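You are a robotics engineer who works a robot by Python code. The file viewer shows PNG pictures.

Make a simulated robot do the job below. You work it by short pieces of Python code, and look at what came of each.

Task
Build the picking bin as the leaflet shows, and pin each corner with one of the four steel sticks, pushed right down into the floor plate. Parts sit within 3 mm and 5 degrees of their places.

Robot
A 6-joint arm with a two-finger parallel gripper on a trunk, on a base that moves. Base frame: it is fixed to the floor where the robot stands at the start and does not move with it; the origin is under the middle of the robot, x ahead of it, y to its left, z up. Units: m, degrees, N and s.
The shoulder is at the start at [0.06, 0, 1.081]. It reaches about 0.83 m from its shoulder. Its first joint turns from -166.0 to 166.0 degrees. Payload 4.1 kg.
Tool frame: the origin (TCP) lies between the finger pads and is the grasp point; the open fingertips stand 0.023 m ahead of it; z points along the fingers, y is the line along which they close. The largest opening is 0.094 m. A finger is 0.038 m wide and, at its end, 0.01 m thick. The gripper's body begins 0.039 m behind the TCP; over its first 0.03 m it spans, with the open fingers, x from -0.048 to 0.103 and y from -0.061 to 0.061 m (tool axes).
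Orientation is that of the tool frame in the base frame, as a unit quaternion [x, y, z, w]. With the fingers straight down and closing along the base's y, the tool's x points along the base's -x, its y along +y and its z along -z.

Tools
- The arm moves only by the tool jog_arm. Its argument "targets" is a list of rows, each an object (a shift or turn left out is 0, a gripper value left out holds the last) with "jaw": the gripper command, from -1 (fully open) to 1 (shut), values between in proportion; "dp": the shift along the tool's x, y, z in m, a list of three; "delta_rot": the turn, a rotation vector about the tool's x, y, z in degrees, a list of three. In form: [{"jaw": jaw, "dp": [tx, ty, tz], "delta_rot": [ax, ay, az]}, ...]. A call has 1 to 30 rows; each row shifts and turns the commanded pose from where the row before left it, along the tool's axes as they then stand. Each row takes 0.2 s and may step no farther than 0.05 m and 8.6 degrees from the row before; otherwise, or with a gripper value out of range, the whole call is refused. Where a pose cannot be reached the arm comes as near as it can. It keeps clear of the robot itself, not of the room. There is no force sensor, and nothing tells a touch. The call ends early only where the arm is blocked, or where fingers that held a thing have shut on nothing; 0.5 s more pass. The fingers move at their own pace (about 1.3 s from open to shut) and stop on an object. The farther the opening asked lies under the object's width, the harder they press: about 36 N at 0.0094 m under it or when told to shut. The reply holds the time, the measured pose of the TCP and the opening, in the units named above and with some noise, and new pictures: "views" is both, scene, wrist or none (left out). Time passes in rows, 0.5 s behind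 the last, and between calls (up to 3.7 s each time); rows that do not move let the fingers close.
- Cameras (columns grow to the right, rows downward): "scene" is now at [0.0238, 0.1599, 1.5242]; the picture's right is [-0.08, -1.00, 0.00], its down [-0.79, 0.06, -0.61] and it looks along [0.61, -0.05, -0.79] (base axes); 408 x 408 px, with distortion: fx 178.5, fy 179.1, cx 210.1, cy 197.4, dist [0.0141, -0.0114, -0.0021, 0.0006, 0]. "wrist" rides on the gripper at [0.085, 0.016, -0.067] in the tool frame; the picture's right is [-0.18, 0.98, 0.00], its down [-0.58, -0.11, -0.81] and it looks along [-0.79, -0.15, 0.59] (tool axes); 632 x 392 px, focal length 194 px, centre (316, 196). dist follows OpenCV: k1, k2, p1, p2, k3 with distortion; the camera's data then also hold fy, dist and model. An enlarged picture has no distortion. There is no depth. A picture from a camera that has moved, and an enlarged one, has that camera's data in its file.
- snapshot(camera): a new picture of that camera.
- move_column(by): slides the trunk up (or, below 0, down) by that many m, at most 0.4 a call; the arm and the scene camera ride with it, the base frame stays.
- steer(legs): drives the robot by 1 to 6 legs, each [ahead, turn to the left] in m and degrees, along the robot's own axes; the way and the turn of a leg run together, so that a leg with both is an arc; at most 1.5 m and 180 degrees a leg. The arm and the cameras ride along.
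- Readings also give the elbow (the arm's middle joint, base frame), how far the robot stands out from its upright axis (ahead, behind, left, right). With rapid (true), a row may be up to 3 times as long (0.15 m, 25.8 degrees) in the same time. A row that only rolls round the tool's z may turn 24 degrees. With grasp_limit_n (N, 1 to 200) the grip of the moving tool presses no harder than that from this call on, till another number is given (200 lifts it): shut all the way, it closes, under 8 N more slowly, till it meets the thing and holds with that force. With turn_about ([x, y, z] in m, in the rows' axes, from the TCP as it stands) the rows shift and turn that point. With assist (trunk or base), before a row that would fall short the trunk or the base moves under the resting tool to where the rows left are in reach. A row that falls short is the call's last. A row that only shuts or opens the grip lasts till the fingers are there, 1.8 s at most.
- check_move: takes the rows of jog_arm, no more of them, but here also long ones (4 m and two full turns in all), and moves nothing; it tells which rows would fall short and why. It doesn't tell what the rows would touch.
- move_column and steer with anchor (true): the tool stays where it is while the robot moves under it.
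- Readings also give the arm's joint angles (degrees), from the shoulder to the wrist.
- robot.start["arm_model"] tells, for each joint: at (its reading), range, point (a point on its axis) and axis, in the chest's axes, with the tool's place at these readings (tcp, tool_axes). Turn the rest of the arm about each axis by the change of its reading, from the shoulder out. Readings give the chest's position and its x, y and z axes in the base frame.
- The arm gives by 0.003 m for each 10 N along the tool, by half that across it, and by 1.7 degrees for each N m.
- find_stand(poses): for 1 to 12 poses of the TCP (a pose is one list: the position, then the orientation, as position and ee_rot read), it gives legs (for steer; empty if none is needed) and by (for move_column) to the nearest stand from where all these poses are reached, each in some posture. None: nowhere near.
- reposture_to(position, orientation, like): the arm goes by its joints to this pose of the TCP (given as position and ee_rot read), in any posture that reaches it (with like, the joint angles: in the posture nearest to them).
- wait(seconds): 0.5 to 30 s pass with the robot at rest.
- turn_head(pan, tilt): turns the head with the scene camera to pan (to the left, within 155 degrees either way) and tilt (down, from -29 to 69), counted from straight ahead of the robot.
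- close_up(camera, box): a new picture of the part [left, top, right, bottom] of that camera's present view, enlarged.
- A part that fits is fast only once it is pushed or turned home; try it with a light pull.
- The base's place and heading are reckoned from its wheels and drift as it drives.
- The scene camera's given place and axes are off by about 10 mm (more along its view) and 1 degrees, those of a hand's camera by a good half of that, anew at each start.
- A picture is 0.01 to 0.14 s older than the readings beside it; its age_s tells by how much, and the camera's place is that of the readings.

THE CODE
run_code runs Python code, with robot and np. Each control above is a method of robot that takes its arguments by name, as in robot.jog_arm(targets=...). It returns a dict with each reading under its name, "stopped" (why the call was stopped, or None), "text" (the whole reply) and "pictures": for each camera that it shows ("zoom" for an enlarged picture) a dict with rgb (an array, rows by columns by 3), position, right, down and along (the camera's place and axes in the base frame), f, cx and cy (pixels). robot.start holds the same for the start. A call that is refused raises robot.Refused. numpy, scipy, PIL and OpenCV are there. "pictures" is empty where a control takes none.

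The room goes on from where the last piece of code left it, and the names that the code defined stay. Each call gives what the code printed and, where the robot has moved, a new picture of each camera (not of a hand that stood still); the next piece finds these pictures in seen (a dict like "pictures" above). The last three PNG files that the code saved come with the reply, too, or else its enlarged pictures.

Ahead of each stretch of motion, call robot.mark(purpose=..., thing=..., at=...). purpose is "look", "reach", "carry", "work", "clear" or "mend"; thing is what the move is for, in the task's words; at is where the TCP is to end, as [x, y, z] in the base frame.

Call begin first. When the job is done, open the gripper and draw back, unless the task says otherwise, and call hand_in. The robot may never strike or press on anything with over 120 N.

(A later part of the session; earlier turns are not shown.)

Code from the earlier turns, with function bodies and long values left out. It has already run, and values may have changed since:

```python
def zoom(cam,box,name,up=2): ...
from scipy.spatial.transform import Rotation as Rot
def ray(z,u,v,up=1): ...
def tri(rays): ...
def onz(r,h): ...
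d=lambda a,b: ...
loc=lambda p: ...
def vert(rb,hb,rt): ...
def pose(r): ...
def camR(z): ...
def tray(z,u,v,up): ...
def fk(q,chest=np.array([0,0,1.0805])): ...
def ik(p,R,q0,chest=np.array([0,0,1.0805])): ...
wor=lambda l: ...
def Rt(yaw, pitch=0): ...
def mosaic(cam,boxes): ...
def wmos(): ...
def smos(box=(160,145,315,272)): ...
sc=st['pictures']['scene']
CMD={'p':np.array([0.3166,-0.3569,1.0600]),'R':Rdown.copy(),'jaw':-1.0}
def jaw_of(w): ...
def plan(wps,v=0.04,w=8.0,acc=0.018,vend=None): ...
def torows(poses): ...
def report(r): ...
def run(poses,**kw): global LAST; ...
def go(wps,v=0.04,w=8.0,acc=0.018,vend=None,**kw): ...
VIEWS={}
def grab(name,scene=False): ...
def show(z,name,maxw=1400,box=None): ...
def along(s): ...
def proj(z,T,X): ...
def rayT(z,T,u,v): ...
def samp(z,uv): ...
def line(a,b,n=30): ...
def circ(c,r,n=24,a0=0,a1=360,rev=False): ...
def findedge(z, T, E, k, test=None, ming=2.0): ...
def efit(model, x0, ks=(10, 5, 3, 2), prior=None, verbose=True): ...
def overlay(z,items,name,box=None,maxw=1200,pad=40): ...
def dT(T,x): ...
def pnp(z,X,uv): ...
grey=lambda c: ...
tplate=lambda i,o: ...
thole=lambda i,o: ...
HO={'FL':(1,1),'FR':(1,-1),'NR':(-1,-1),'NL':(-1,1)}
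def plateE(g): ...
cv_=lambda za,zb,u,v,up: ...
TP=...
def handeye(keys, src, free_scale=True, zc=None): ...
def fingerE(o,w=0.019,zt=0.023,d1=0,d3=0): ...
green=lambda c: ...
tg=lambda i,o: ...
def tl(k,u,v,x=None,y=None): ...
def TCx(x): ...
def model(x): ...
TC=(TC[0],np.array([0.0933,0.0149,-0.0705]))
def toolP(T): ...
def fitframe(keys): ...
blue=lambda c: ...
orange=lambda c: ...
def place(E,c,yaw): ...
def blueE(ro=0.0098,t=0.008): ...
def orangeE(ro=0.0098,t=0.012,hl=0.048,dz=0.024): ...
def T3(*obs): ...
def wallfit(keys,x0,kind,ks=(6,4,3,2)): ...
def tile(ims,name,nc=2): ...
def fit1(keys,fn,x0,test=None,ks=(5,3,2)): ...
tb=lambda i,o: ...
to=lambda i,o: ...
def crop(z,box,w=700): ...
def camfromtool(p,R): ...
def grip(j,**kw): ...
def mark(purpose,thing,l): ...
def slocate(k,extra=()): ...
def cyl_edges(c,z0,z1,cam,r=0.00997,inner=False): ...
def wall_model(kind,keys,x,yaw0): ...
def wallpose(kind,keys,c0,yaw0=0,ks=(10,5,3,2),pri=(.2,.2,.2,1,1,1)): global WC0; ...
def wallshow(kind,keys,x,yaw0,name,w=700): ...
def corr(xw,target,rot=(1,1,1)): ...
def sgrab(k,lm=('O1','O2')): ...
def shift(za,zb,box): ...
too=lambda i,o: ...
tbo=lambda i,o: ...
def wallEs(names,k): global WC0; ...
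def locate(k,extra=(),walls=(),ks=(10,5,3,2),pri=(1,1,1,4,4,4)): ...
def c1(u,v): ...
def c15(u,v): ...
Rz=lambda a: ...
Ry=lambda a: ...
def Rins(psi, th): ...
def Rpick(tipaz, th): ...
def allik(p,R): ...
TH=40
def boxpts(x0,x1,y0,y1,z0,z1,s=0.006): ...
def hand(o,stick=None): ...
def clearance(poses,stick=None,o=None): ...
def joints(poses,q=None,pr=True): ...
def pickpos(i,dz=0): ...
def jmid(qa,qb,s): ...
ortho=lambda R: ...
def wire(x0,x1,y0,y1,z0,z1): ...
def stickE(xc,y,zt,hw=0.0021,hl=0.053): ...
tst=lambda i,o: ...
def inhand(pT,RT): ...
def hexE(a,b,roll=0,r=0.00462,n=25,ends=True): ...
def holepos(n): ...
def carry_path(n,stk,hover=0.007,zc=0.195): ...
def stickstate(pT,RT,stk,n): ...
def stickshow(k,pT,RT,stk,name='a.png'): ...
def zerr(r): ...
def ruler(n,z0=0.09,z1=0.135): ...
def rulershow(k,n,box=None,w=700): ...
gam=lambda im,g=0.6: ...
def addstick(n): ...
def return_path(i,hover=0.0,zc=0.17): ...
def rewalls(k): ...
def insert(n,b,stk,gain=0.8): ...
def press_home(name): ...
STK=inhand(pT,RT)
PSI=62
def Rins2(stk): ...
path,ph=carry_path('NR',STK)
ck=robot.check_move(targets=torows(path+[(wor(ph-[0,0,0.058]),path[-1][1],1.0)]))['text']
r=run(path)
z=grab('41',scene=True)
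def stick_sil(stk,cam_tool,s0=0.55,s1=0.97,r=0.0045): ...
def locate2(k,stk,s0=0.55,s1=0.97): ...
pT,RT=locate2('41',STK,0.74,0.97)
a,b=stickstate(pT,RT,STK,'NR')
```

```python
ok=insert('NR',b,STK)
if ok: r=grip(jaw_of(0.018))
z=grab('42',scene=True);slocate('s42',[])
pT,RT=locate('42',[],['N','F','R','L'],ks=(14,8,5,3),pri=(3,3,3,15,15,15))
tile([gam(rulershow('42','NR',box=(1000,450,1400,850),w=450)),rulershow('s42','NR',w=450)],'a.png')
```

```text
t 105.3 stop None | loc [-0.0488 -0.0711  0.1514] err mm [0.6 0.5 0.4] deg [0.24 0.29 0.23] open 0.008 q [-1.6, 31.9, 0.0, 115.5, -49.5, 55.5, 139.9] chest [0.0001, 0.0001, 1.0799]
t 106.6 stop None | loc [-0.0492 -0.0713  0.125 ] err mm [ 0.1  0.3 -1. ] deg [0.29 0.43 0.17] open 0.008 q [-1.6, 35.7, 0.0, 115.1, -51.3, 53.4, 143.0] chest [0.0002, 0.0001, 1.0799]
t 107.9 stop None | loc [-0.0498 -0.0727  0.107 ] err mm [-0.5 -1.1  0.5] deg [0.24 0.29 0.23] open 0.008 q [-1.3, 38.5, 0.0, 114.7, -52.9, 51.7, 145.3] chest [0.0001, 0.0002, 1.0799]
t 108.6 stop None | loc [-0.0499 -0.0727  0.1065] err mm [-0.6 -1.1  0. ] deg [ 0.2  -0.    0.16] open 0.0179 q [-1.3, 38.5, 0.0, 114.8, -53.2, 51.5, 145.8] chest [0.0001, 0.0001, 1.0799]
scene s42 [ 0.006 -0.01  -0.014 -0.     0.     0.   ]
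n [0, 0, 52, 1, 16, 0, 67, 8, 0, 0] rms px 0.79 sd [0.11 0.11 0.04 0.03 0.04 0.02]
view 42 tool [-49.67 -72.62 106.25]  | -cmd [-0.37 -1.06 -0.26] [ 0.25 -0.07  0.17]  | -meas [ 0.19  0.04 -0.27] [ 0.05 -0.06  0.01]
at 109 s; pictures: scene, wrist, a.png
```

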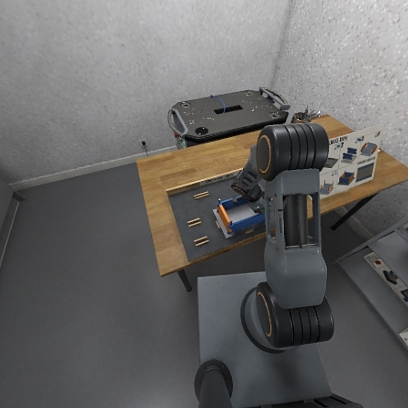

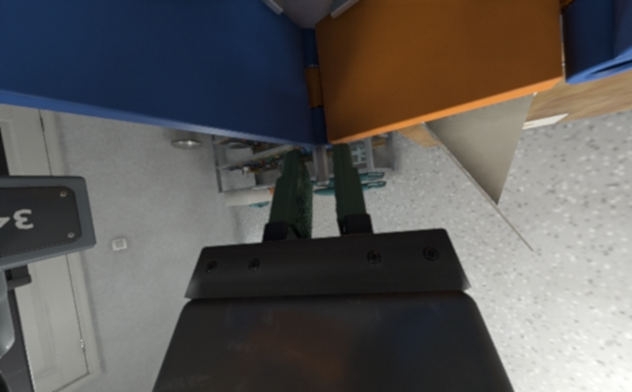

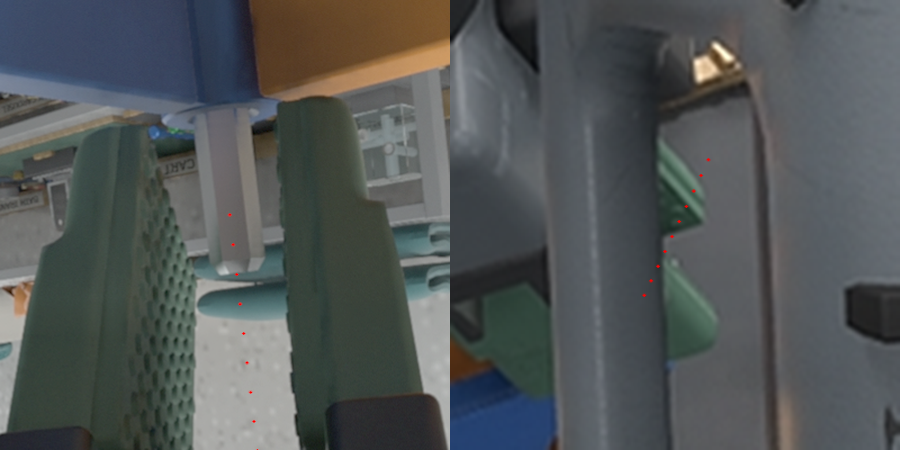

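```python
r=press_home('third steel stick');addstick('NR');assert r['opening']>0.02
path=return_path(3);q=joints(path,pr=False);clearance(path);ck=robot.check_move(targets=torows(path[:30]))['text'];print(ck)
print([loc(p) for p in fk(q)[2]])
# leaflet's near edge from two views
z=grab('43');pT,RT=locate('43',[],['N','F','R','L'],ks=(14,8,5,3),pri=(3,3,3,15,15,15))
print('leaflet top-left',tri([(lambda o,dd:(TP['s0'][1],TP['s0'][0]@camR(sc).T@dd))(*ray(sc,318,143)),rayT(VIEWS['41'],TP['41'],(529-316)/194.4*729.2+1185.2,(213-196)/194.4*729.2+735.1)]))
tile([gam(rulershow('43','NR',box=(1050,450,1350,750),w=400))],'a.png',1)
```

```text
t 109.3 stop None | loc [-0.0553 -0.0795  0.1068] err mm [-2.3 -0.8 -0.7] deg [ 0.2  -0.    0.16] open 0.0179 q [-0.4, 38.1, 0.0, 115.4, -54.0, 51.0, 145.7] chest [0.0001, -0.0, 1.0799]
t 110.1 stop None | loc [-0.0553 -0.0794  0.1068] err mm [-2.3 -0.7 -0.7] deg [ 0.2  -0.    0.16] open 0.0077 q [-0.4, 38.1, 0.0, 115.4, -54.0, 51.0, 145.8] chest [0.0001, 0.0001, 1.0799]
t 110.6 stop None | loc [-0.0553 -0.0797  0.1067] err mm [-1.9 -0.4  3.2] deg [ 0.14 -0.14  0.21] open 0.0077 q [-0.4, 38.3, 0.0, 115.3, -54.1, 51.0, 145.8] chest [-0.0003, 0.0003, 1.0801]
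went down by 0.10000000000010001
t 111.5 stop None | loc [-0.0557 -0.079   0.1067] err mm [-2.7 -0.4  0. ] deg [-0.1   0.15  0.23] open 0.0236 q [-0.5, 38.1, 0.0, 115.5, -54.1, 51.1, 146.0] chest [0.0001, 0.0001, 1.0798]
rows 24 max step [ 4.2  3.6  4.7 12.2  4.5 10. ] end [45. 61. 94. 95. 43. 33.]
clear: [(('fing', 'mat'), np.float64(3.3), 24), (('fing', 'sNR'), np.float64(4.9), 1), (('fing', 'N'), np.float64(7.8), 1), (('fing', 'R'), np.float64(7.8), 1), (('fing', 'kNR'), np.float64(10.3), 1), (('body', 'mat'), np.float64(19.4), 24), (('cam', 'F'), np.float64(22.7), 1)]
every row is in reach
[array([-0.3892,  0.1351,  0.1439]), array([-0.3892,  0.1351,  0.3048]), array([-0.2512, -0.1209,  0.4237]), array([-0.2142, -0.1895,  0.341 ]), array([-0.1688, -0.2739,  0.1329]), array([-0.1152, -0.2739,  0.0879])]
n [0, 0, 39, 4, 13, 0, 54, 6, 0, 0] rms px 0.7 sd [0.1  0.11 0.03 0.02 0.04 0.02]
view 43 tool [-55.02 -78.14 106.44]  | -cmd [-1.96  0.49 -0.27] [-0.03 -0.02  0.27]  | -meas [ 0.71  0.9  -0.28] [ 0.06 -0.17  0.03]
leaflet top-left (array([ 0.0996, -0.4091,  0.2383]), [np.float64(0.00016486066478786632), np.float64(0.0001648606647878629)])
at 112 s; pictures: scene, wrist, a.png
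```

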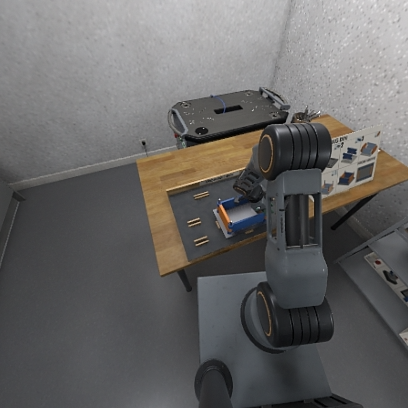

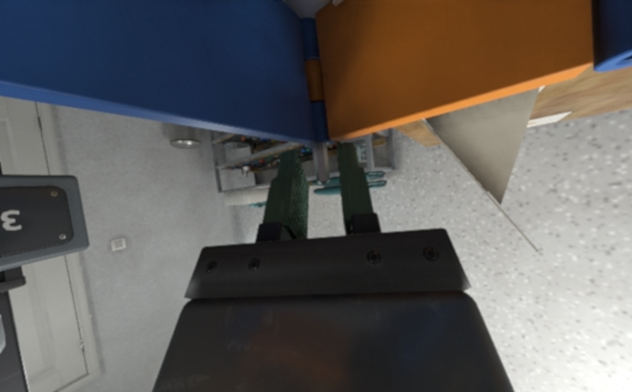

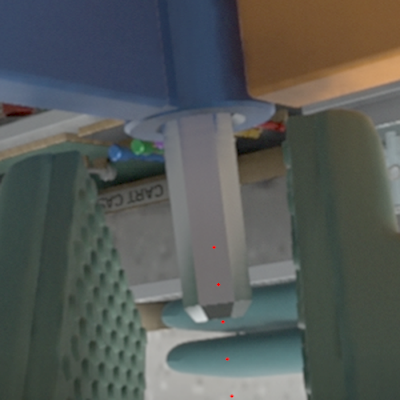

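```python
mark('reach','fourth steel stick',pickpos(3))
r=run(path)
z=grab('44',scene=True);slocate('s44',[]);rewalls('s44')
pT,RT=locate('44',['S3'],['N','F','R'],ks=(14,8,5,3),pri=(2,2,2,15,15,15))
print('low corner',(pT+RT@[-0.019,0,0.023])*1000)
tile([overlay(z,[(TP['44'],E) for E,_ in z['Es']],None,box=(0,100,1600,1100),maxw=700),crop(VIEWS['s44'],(290,240,700,580),550)],'a.png')
```

```text
t 116.8 stop None | loc [-0.0328 -0.2734  0.0173] err mm [ 0.4  0.5 -1.8] deg [ 0.15 -0.04  0.16] open 0.0236 q [45.1, 61.3, 0.0, 94.2, 95.1, 42.9, 32.8] chest [0.0002, -0.0001, 1.0799]
scene s44 [-0.005  0.007 -0.004 -0.007 -0.004  0.001]
n [132, 82] rms px 0.26 sd [0.02 0.03 0.01 0.01 0.01 0.02]
WALL b [-59.78  -0.49   0.55   0.     0.    -0.17]
n [136, 33] rms px 0.2 sd [0.02 0.03 0.   0.   0.   0.02]
WALL b [60.51  0.14  0.55  0.    0.    0.03]
n [79, 60] rms px 0.19 sd [0.03 0.02 0.   0.   0.   0.02]
WALL o [ 0.41 90.11  0.55  0.    0.    0.18]
n [80, 43] rms px 0.34 sd [0.07 0.04 0.01 0.01 0.01 0.07]
WALL o [ -0.3  -90.06   0.55  -0.     0.     0.17]
n [47, 0, 60, 0, 36, 0, 17, 9, 63] rms px 0.46 sd [0.08 0.05 0.08 0.01 0.02 0.01]
view 44 tool [ -34.   -272.92   18.53]  | -cmd [-0.79  0.96 -0.61] [ 0.19 -0.01  0.19]  | -meas [-1.16  0.46  1.21] [0.04 0.03 0.04]
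low corner [ -28.5842 -272.8037  -10.8057]
at 117 s; pictures: scene, wrist, a.png
```

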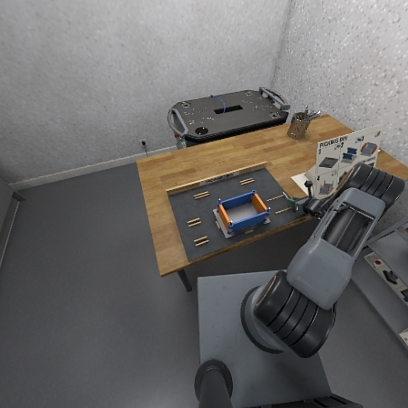

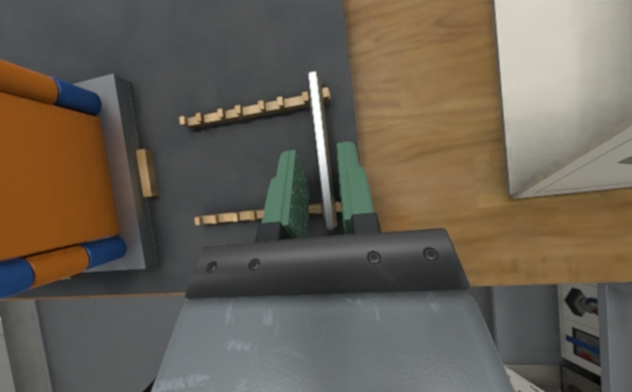

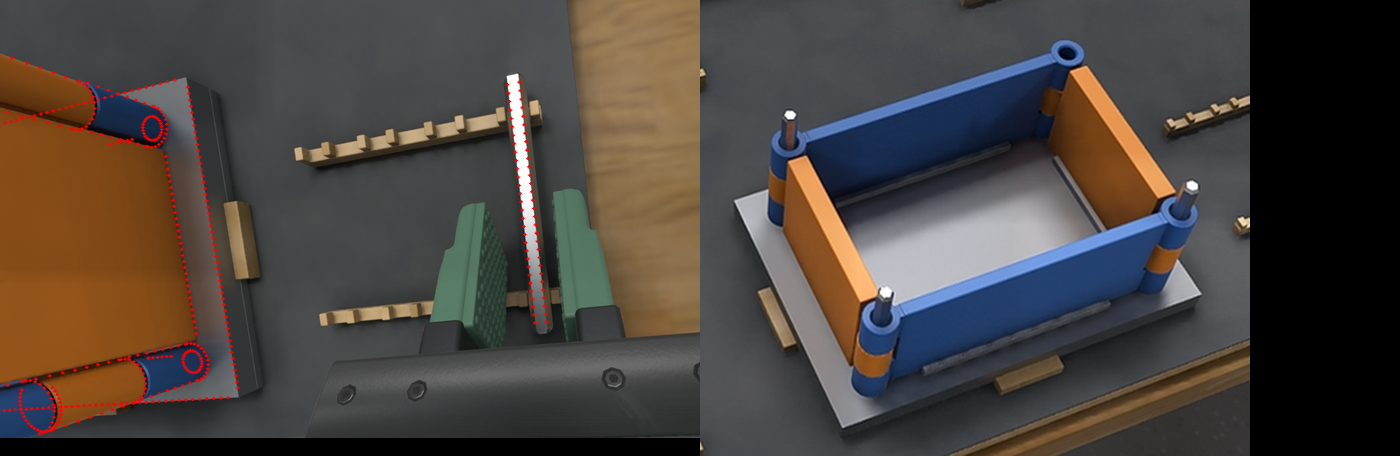

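```python
r=grip(1.0);assert 0.006<r['opening']<0.0095
z=grab('45');pT,RT=locate('45',[],['N','F','R'],ks=(14,8,5,3),pri=(2,2,2,15,15,15))
p44,R44=toolP(TP['44']);STK=inhand(np.array([p44[0],pT[1],(p44[2]+pT[2])/2]),R44);print(STK)
PSI=52;UP=np.array([np.cos(np.radians(PSI)),np.sin(np.radians(PSI)),0])
path,ph=carry_path('FR',STK);joints(path,pr=False);ck=robot.check_move(targets=torows(path+[(wor(ph-[0,0,0.058]),path[-1][1],1.0)]))['text'];print(ck)
clearance(path+[(wor(ph-[0,0,0.058]),path[-1][1],1.0)]);clearance(path,STK)
tile([overlay(z,[(TC,hexE(*STK))],None,box=(1050,230,1350,600),maxw=400)],'a.png',1)
```

```text
t 117.5 stop None | loc [-0.034  -0.2735  0.0196] err mm [-0.8  0.3  0.5] deg [ 0.15 -0.04  0.16] open 0.0077 q [45.1, 61.2, 0.0, 94.2, 95.1, 42.8, 32.9] chest [0.0001, -0.0, 1.0799]
n [46, 0, 0, 36, 0, 16, 9, 63] rms px 0.41 sd [0.09 0.06 0.07 0.01 0.02 0.02]
view 45 tool [ -33.79 -273.57   19.31]  | -cmd [-0.58  0.31  0.17] [ 0.12 -0.02  0.14]  | -meas [ 0.25 -0.03 -0.3 ] [-0.03  0.02 -0.01]
(array([-0.0332,  0.    , -0.0061]), array([0.0375, 0.    , 0.0782]))
rows 22 max step [ 4.3  3.8  3.3 11.9  5.  10. ] end [ -4.  49.  79. -37.  75. 133.]
every row is in reach
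clear: [(('fing', 'F'), np.float64(3.1), 23), (('fing', 'kFR'), np.float64(7.9), 23), (('fing', 'mat'), np.float64(7.9), 1), (('fing', 'R'), np.float64(17.3), 23), (('body', 'mat'), np.float64(24.0), 1), (('body', 'F'), np.float64(43.5), 23), (('body', 'leaf'), np.float64(45.6), 6)]
clear: [(('stick', 'kFR'), np.float64(6.9), 22), (('fing', 'mat'), np.float64(7.9), 1), (('stick', 'F'), np.float64(12.1), 22), (('stick', 'R'), np.float64(12.6), 22), (('stick', 'mat'), np.float64(15.7), 1), (('body', 'mat'), np.float64(24.0), 1), (('body', 'leaf'), np.float64(45.6), 6)]
at 118 s; pictures: scene, wrist, a.png
```

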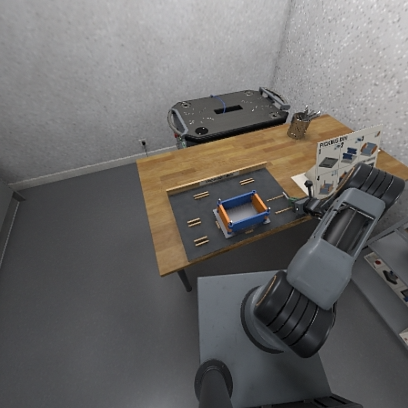

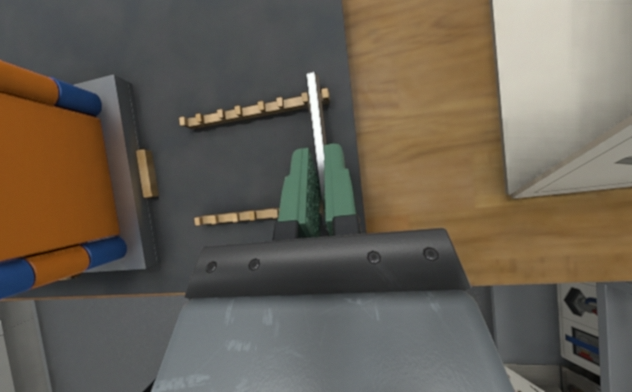

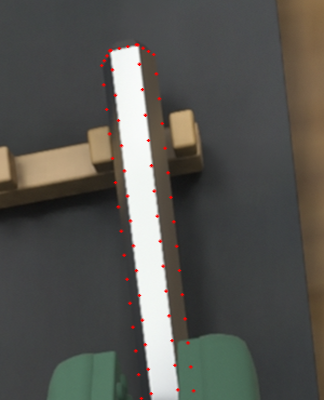

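```python
mark('carry','fourth steel stick',ph-[0,0,0.058])
r=run(path)
z=grab('46',scene=True);slocate('s46',[])
pT,RT=locate('46',[],['N','F','R','L'],ks=(14,8,5,3),pri=(2,2,2,15,15,15))
a,b=stickstate(pT,RT,STK,'FR')
stickshow('46',pT,RT,STK)
```

```text
t 122.4 stop None | loc [ 0.073  -0.072   0.1644] err mm [-0.8  0.9 -0.1] deg [0.16 0.05 0.21] open 0.0077 q [-4.2, 49.0, 0.0, 79.6, -36.9, 74.8, 132.8] chest [0.0001, 0.0001, 1.0799]
scene s46 [-0.01   0.002  0.006 -0.003  0.006 -0.001]
n [0, 0, 96, 8, 62, 18, 76, 12, 0, 0] rms px 0.54 sd [0.06 0.12 0.07 0.02 0.02 0.02]
view 46 tool [ 73.48 -72.01 164.26]  | -cmd [-0.33  0.89 -0.28] [0.14 0.17 0.08]  | -meas [ 0.48 -0.03 -0.15] [-0.02  0.11 -0.13]
tip-hole [-0.55  1.08  6.72] top-hole [ -0.24   0.81 116.71]
at 122 s; pictures: scene, wrist, a.png
```

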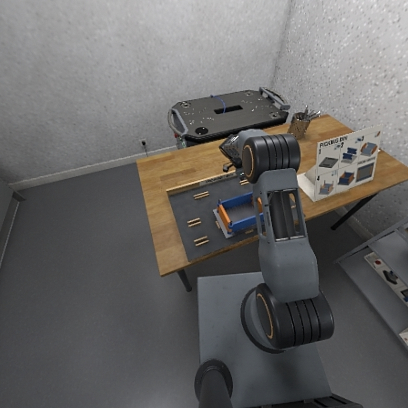

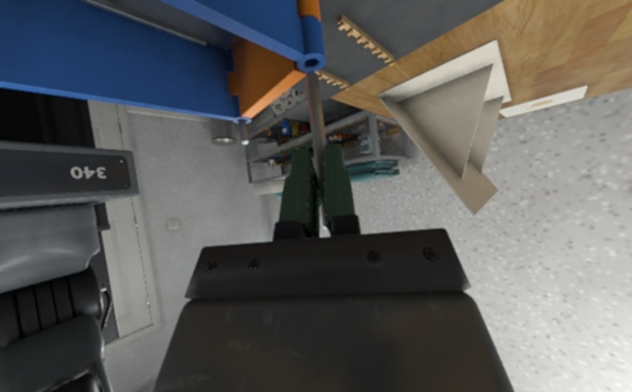

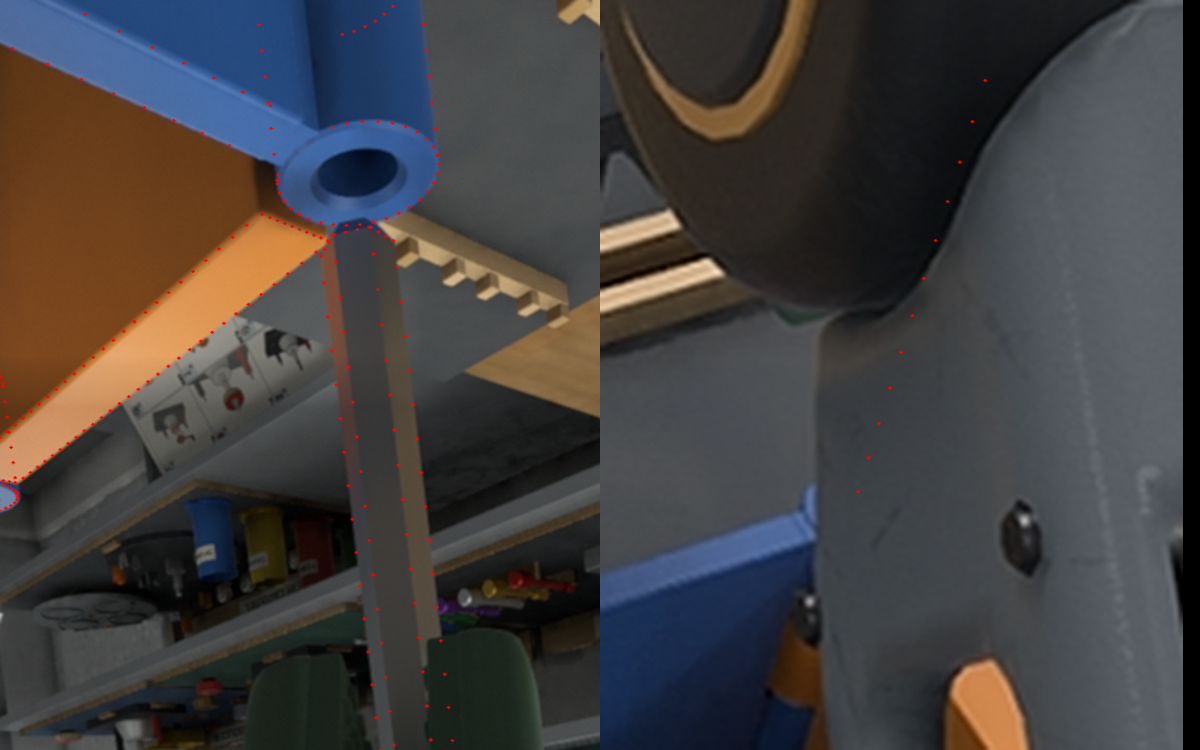

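```python
ok=insert('FR',b,STK)
if ok: r=grip(jaw_of(0.018))
z=grab('47')
pT,RT=locate('47',[],['N','F','R','L'],ks=(14,8,5,3),pri=(3,3,3,15,15,15))
tile([gam(rulershow('47','FR',box=(1000,450,1400,850),w=450))],'a.png',1)
```

```text
t 123.7 stop None | loc [ 0.0742 -0.072   0.1514] err mm [0.  1.7 0.6] deg [0.06 0.02 0.24] open 0.0077 q [-4.2, 50.6, 0.0, 79.3, -37.1, 73.8, 133.6] chest [0.0002, 0.0002, 1.0799]
t 124.9 stop None | loc [ 0.0738 -0.0725  0.1247] err mm [-0.2  1.3 -1.1] deg [0.16 0.05 0.21] open 0.0077 q [-4.1, 53.5, 0.0, 78.9, -37.6, 71.8, 135.1] chest [0.0002, 0.0001, 1.0799]
t 126.0 stop None | loc [ 0.0732 -0.0732  0.1059] err mm [-0.7  0.7 -0.4] deg [0.16 0.05 0.21] open 0.0077 q [-4.1, 55.9, 0.0, 78.3, -38.0, 70.4, 136.2] chest [0.0002, 0.0001, 1.0799]
t 127.2 stop None | loc [ 0.0731 -0.0733  0.106 ] err mm [-0.7  0.6 -0.3] deg [0.16 0.05 0.21] open 0.0176 q [-4.1, 55.8, 0.0, 78.3, -38.0, 70.4, 136.2] chest [0.0001, 0.0002, 1.0799]
n [17, 0, 84, 5, 39, 36, 19, 17, 0, 0] rms px 0.69 sd [0.08 0.1  0.05 0.01 0.04 0.02]
view 47 tool [ 73.46 -73.18 105.76]  | -cmd [-0.4   0.68 -0.6 ] [0.11 0.05 0.21]  | -meas [ 0.33  0.1  -0.25] [-0.05  0.   -0.  ]
at 127 s; pictures: scene, wrist, a.png
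```

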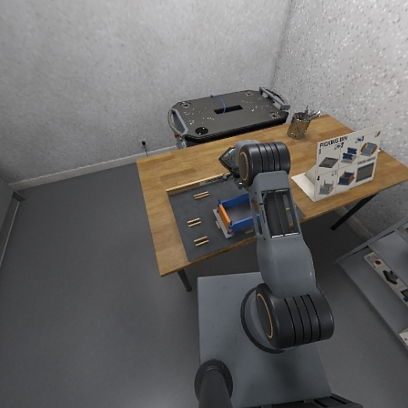

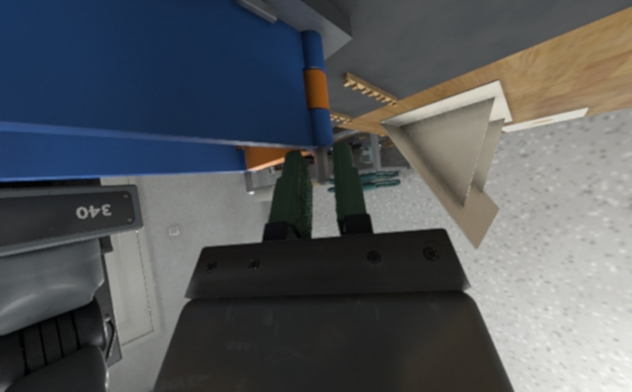

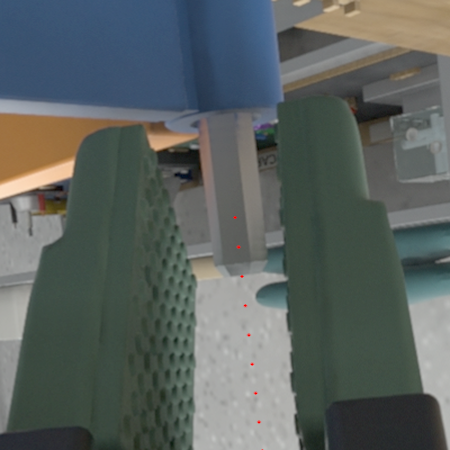

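```python
r=press_home('fourth steel stick');addstick('FR');assert r['opening']>0.02
l0=loc(CMD['p']);end=np.array([-0.06,-0.24,0.22])
mark('clear','picking bin',end)
path=plan([dict(p=wor(l0+[0,0,0.03]),v=0.02),dict(p=wor([l0[0],l0[1],0.18]),jaw=jaw_of(0.04),blend=0.03),dict(p=wor(end),R=Rins(40,5),jaw=-1.0)],acc=0.012)
joints(path,pr=False);clearance(path);ck=robot.check_move(targets=torows(path))['text'];print(ck);assert ck.startswith('every')
r=run(path)
z=grab('48',scene=True);slocate('s48',[]);rewalls('s48')
s=VIEWS['s48']
tile([rulershow('s48',n,w=330) for n in HO],'a.png',4);show(s,'b.png',1100)
```

```text
t 128.1 stop None | loc [ 0.0686 -0.0806  0.1078] err mm [-0.4 -0.4  0.5] deg [0.13 0.15 0.19] open 0.0176 q [-3.3, 55.2, 0.0, 79.2, -38.4, 69.7, 136.0] chest [0.0001, 0.0002, 1.0799]
t 128.8 stop None | loc [ 0.0686 -0.0806  0.1078] err mm [-0.4 -0.4  0.5] deg [0.13 0.15 0.19] open 0.0076 q [-3.3, 55.2, 0.0, 79.2, -38.4, 69.7, 136.0] chest [0.0001, 0.0002, 1.0799]
t 129.3 stop None | loc [ 0.0678 -0.0799  0.107 ] err mm [-0.6  0.9  3.7] deg [0.02 0.01 0.15] open 0.0076 q [-3.3, 55.2, 0.0, 79.4, -38.6, 69.6, 136.3] chest [-0.0003, 0.0002, 1.08]
went down by 0.8000000000000229
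t 130.2 stop None | loc [ 0.0686 -0.0796  0.1053] err mm [-0.3  0.5 -1.2] deg [-0.11  0.08  0.16] open 0.0238 q [-3.4, 55.3, 0.0, 79.5, -38.7, 69.6, 136.5] chest [0.0001, 0.0002, 1.0798]
rows 11 max step [6.1 4.8 4.6 6.4 5.6 7.7] end [30. 32. 91. -6. 57. 96.]
clear: [(('fing', 'sFR'), np.float64(4.4), 1), (('fing', 'F'), np.float64(7.3), 1), (('fing', 'kFR'), np.float64(10.2), 1), (('fing', 'R'), np.float64(14.9), 1), (('body', 'F'), np.float64(47.8), 1), (('body', 'sFR'), np.float64(50.8), 1), (('body', 'kFR'), np.float64(67.0), 1)]
every row is in reach
t 132.7 stop None | loc [-0.0599 -0.2392  0.2192] err mm [ 0.1  0.8 -0.8] deg [-0.02 -0.04  0.26] open 0.0925 q [30.3, 32.4, 0.0, 90.7, -5.9, 57.3, 96.0] chest [-0.0, -0.0001, 1.0799]
scene s48 [ 0.01   0.018  0.     0.003 -0.018  0.   ]
n [132, 82] rms px 0.27 sd [0.02 0.03 0.01 0.01 0.01 0.02]
WALL b [-59.81  -0.51   0.55   0.     0.    -0.18]
n [131, 37] rms px 0.22 sd [0.02 0.03 0.   0.   0.   0.02]
WALL b [60.44 -0.14  0.55  0.    0.    0.02]
n [79, 61] rms px 0.19 sd [0.03 0.02 0.   0.   0.   0.02]
WALL o [ 0.42 90.09  0.55  0.    0.    0.17]
n [80, 41] rms px 0.34 sd [0.07 0.04 0.01 0.01 0.01 0.07]
WALL o [ -0.03 -90.18   0.55  -0.     0.     0.09]
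at 133 s; pictures: scene, wrist, a.png, b.png
```

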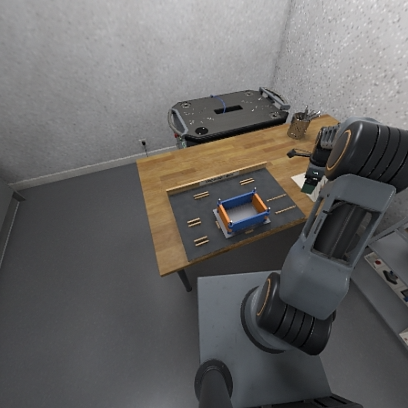

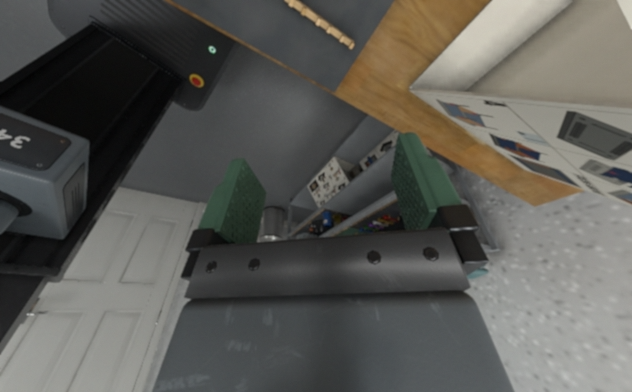

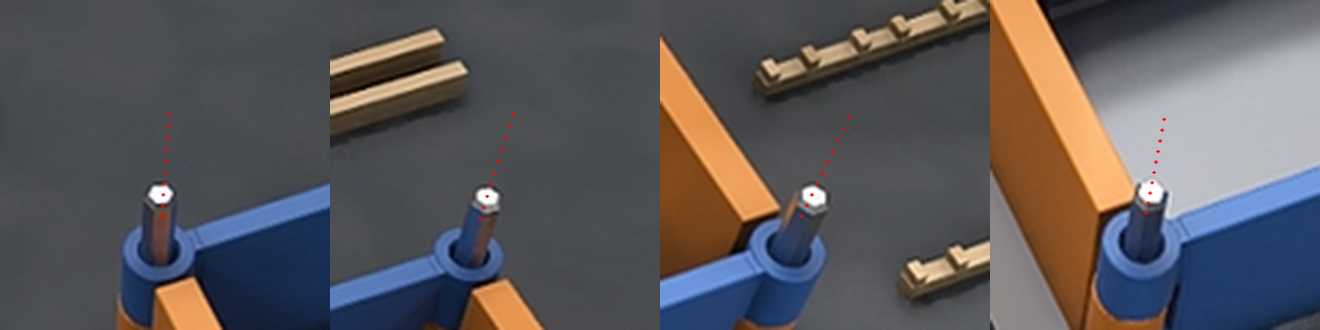

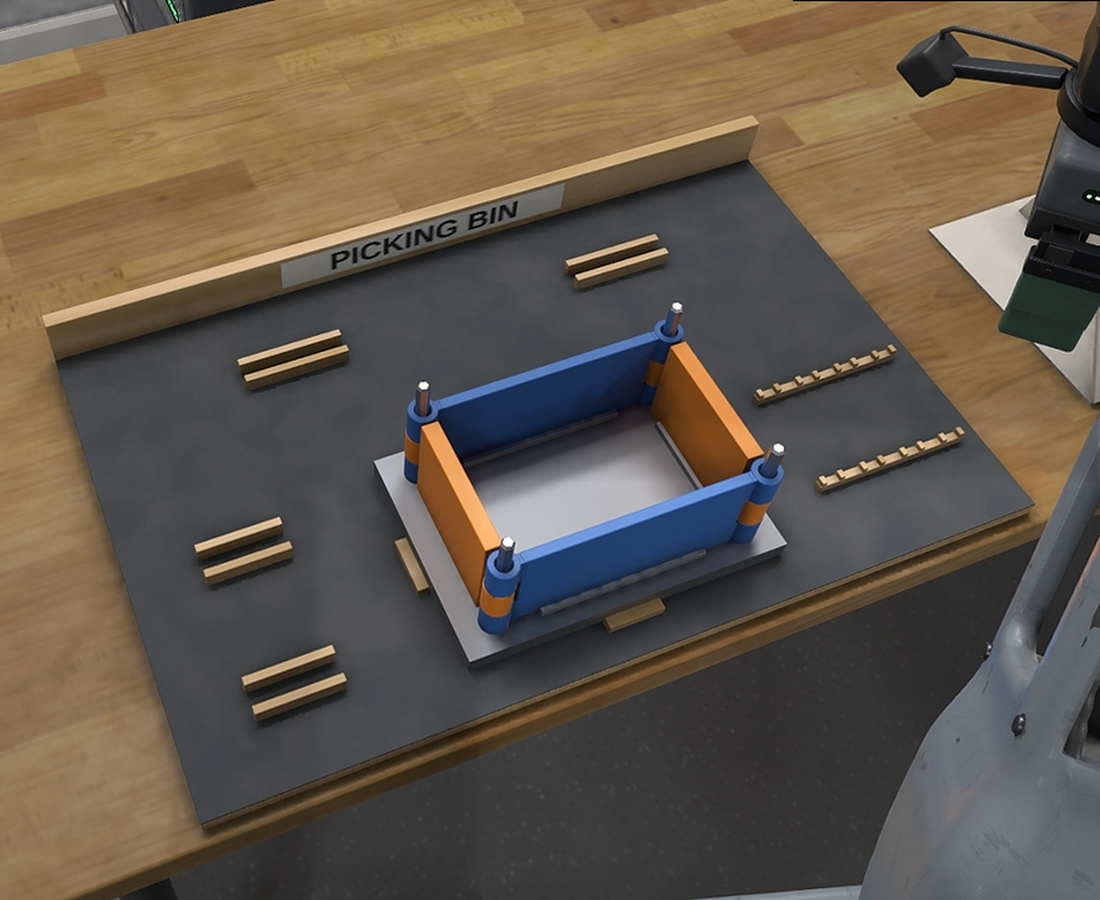

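Request:
hand_in()

```text
Handed in.
```

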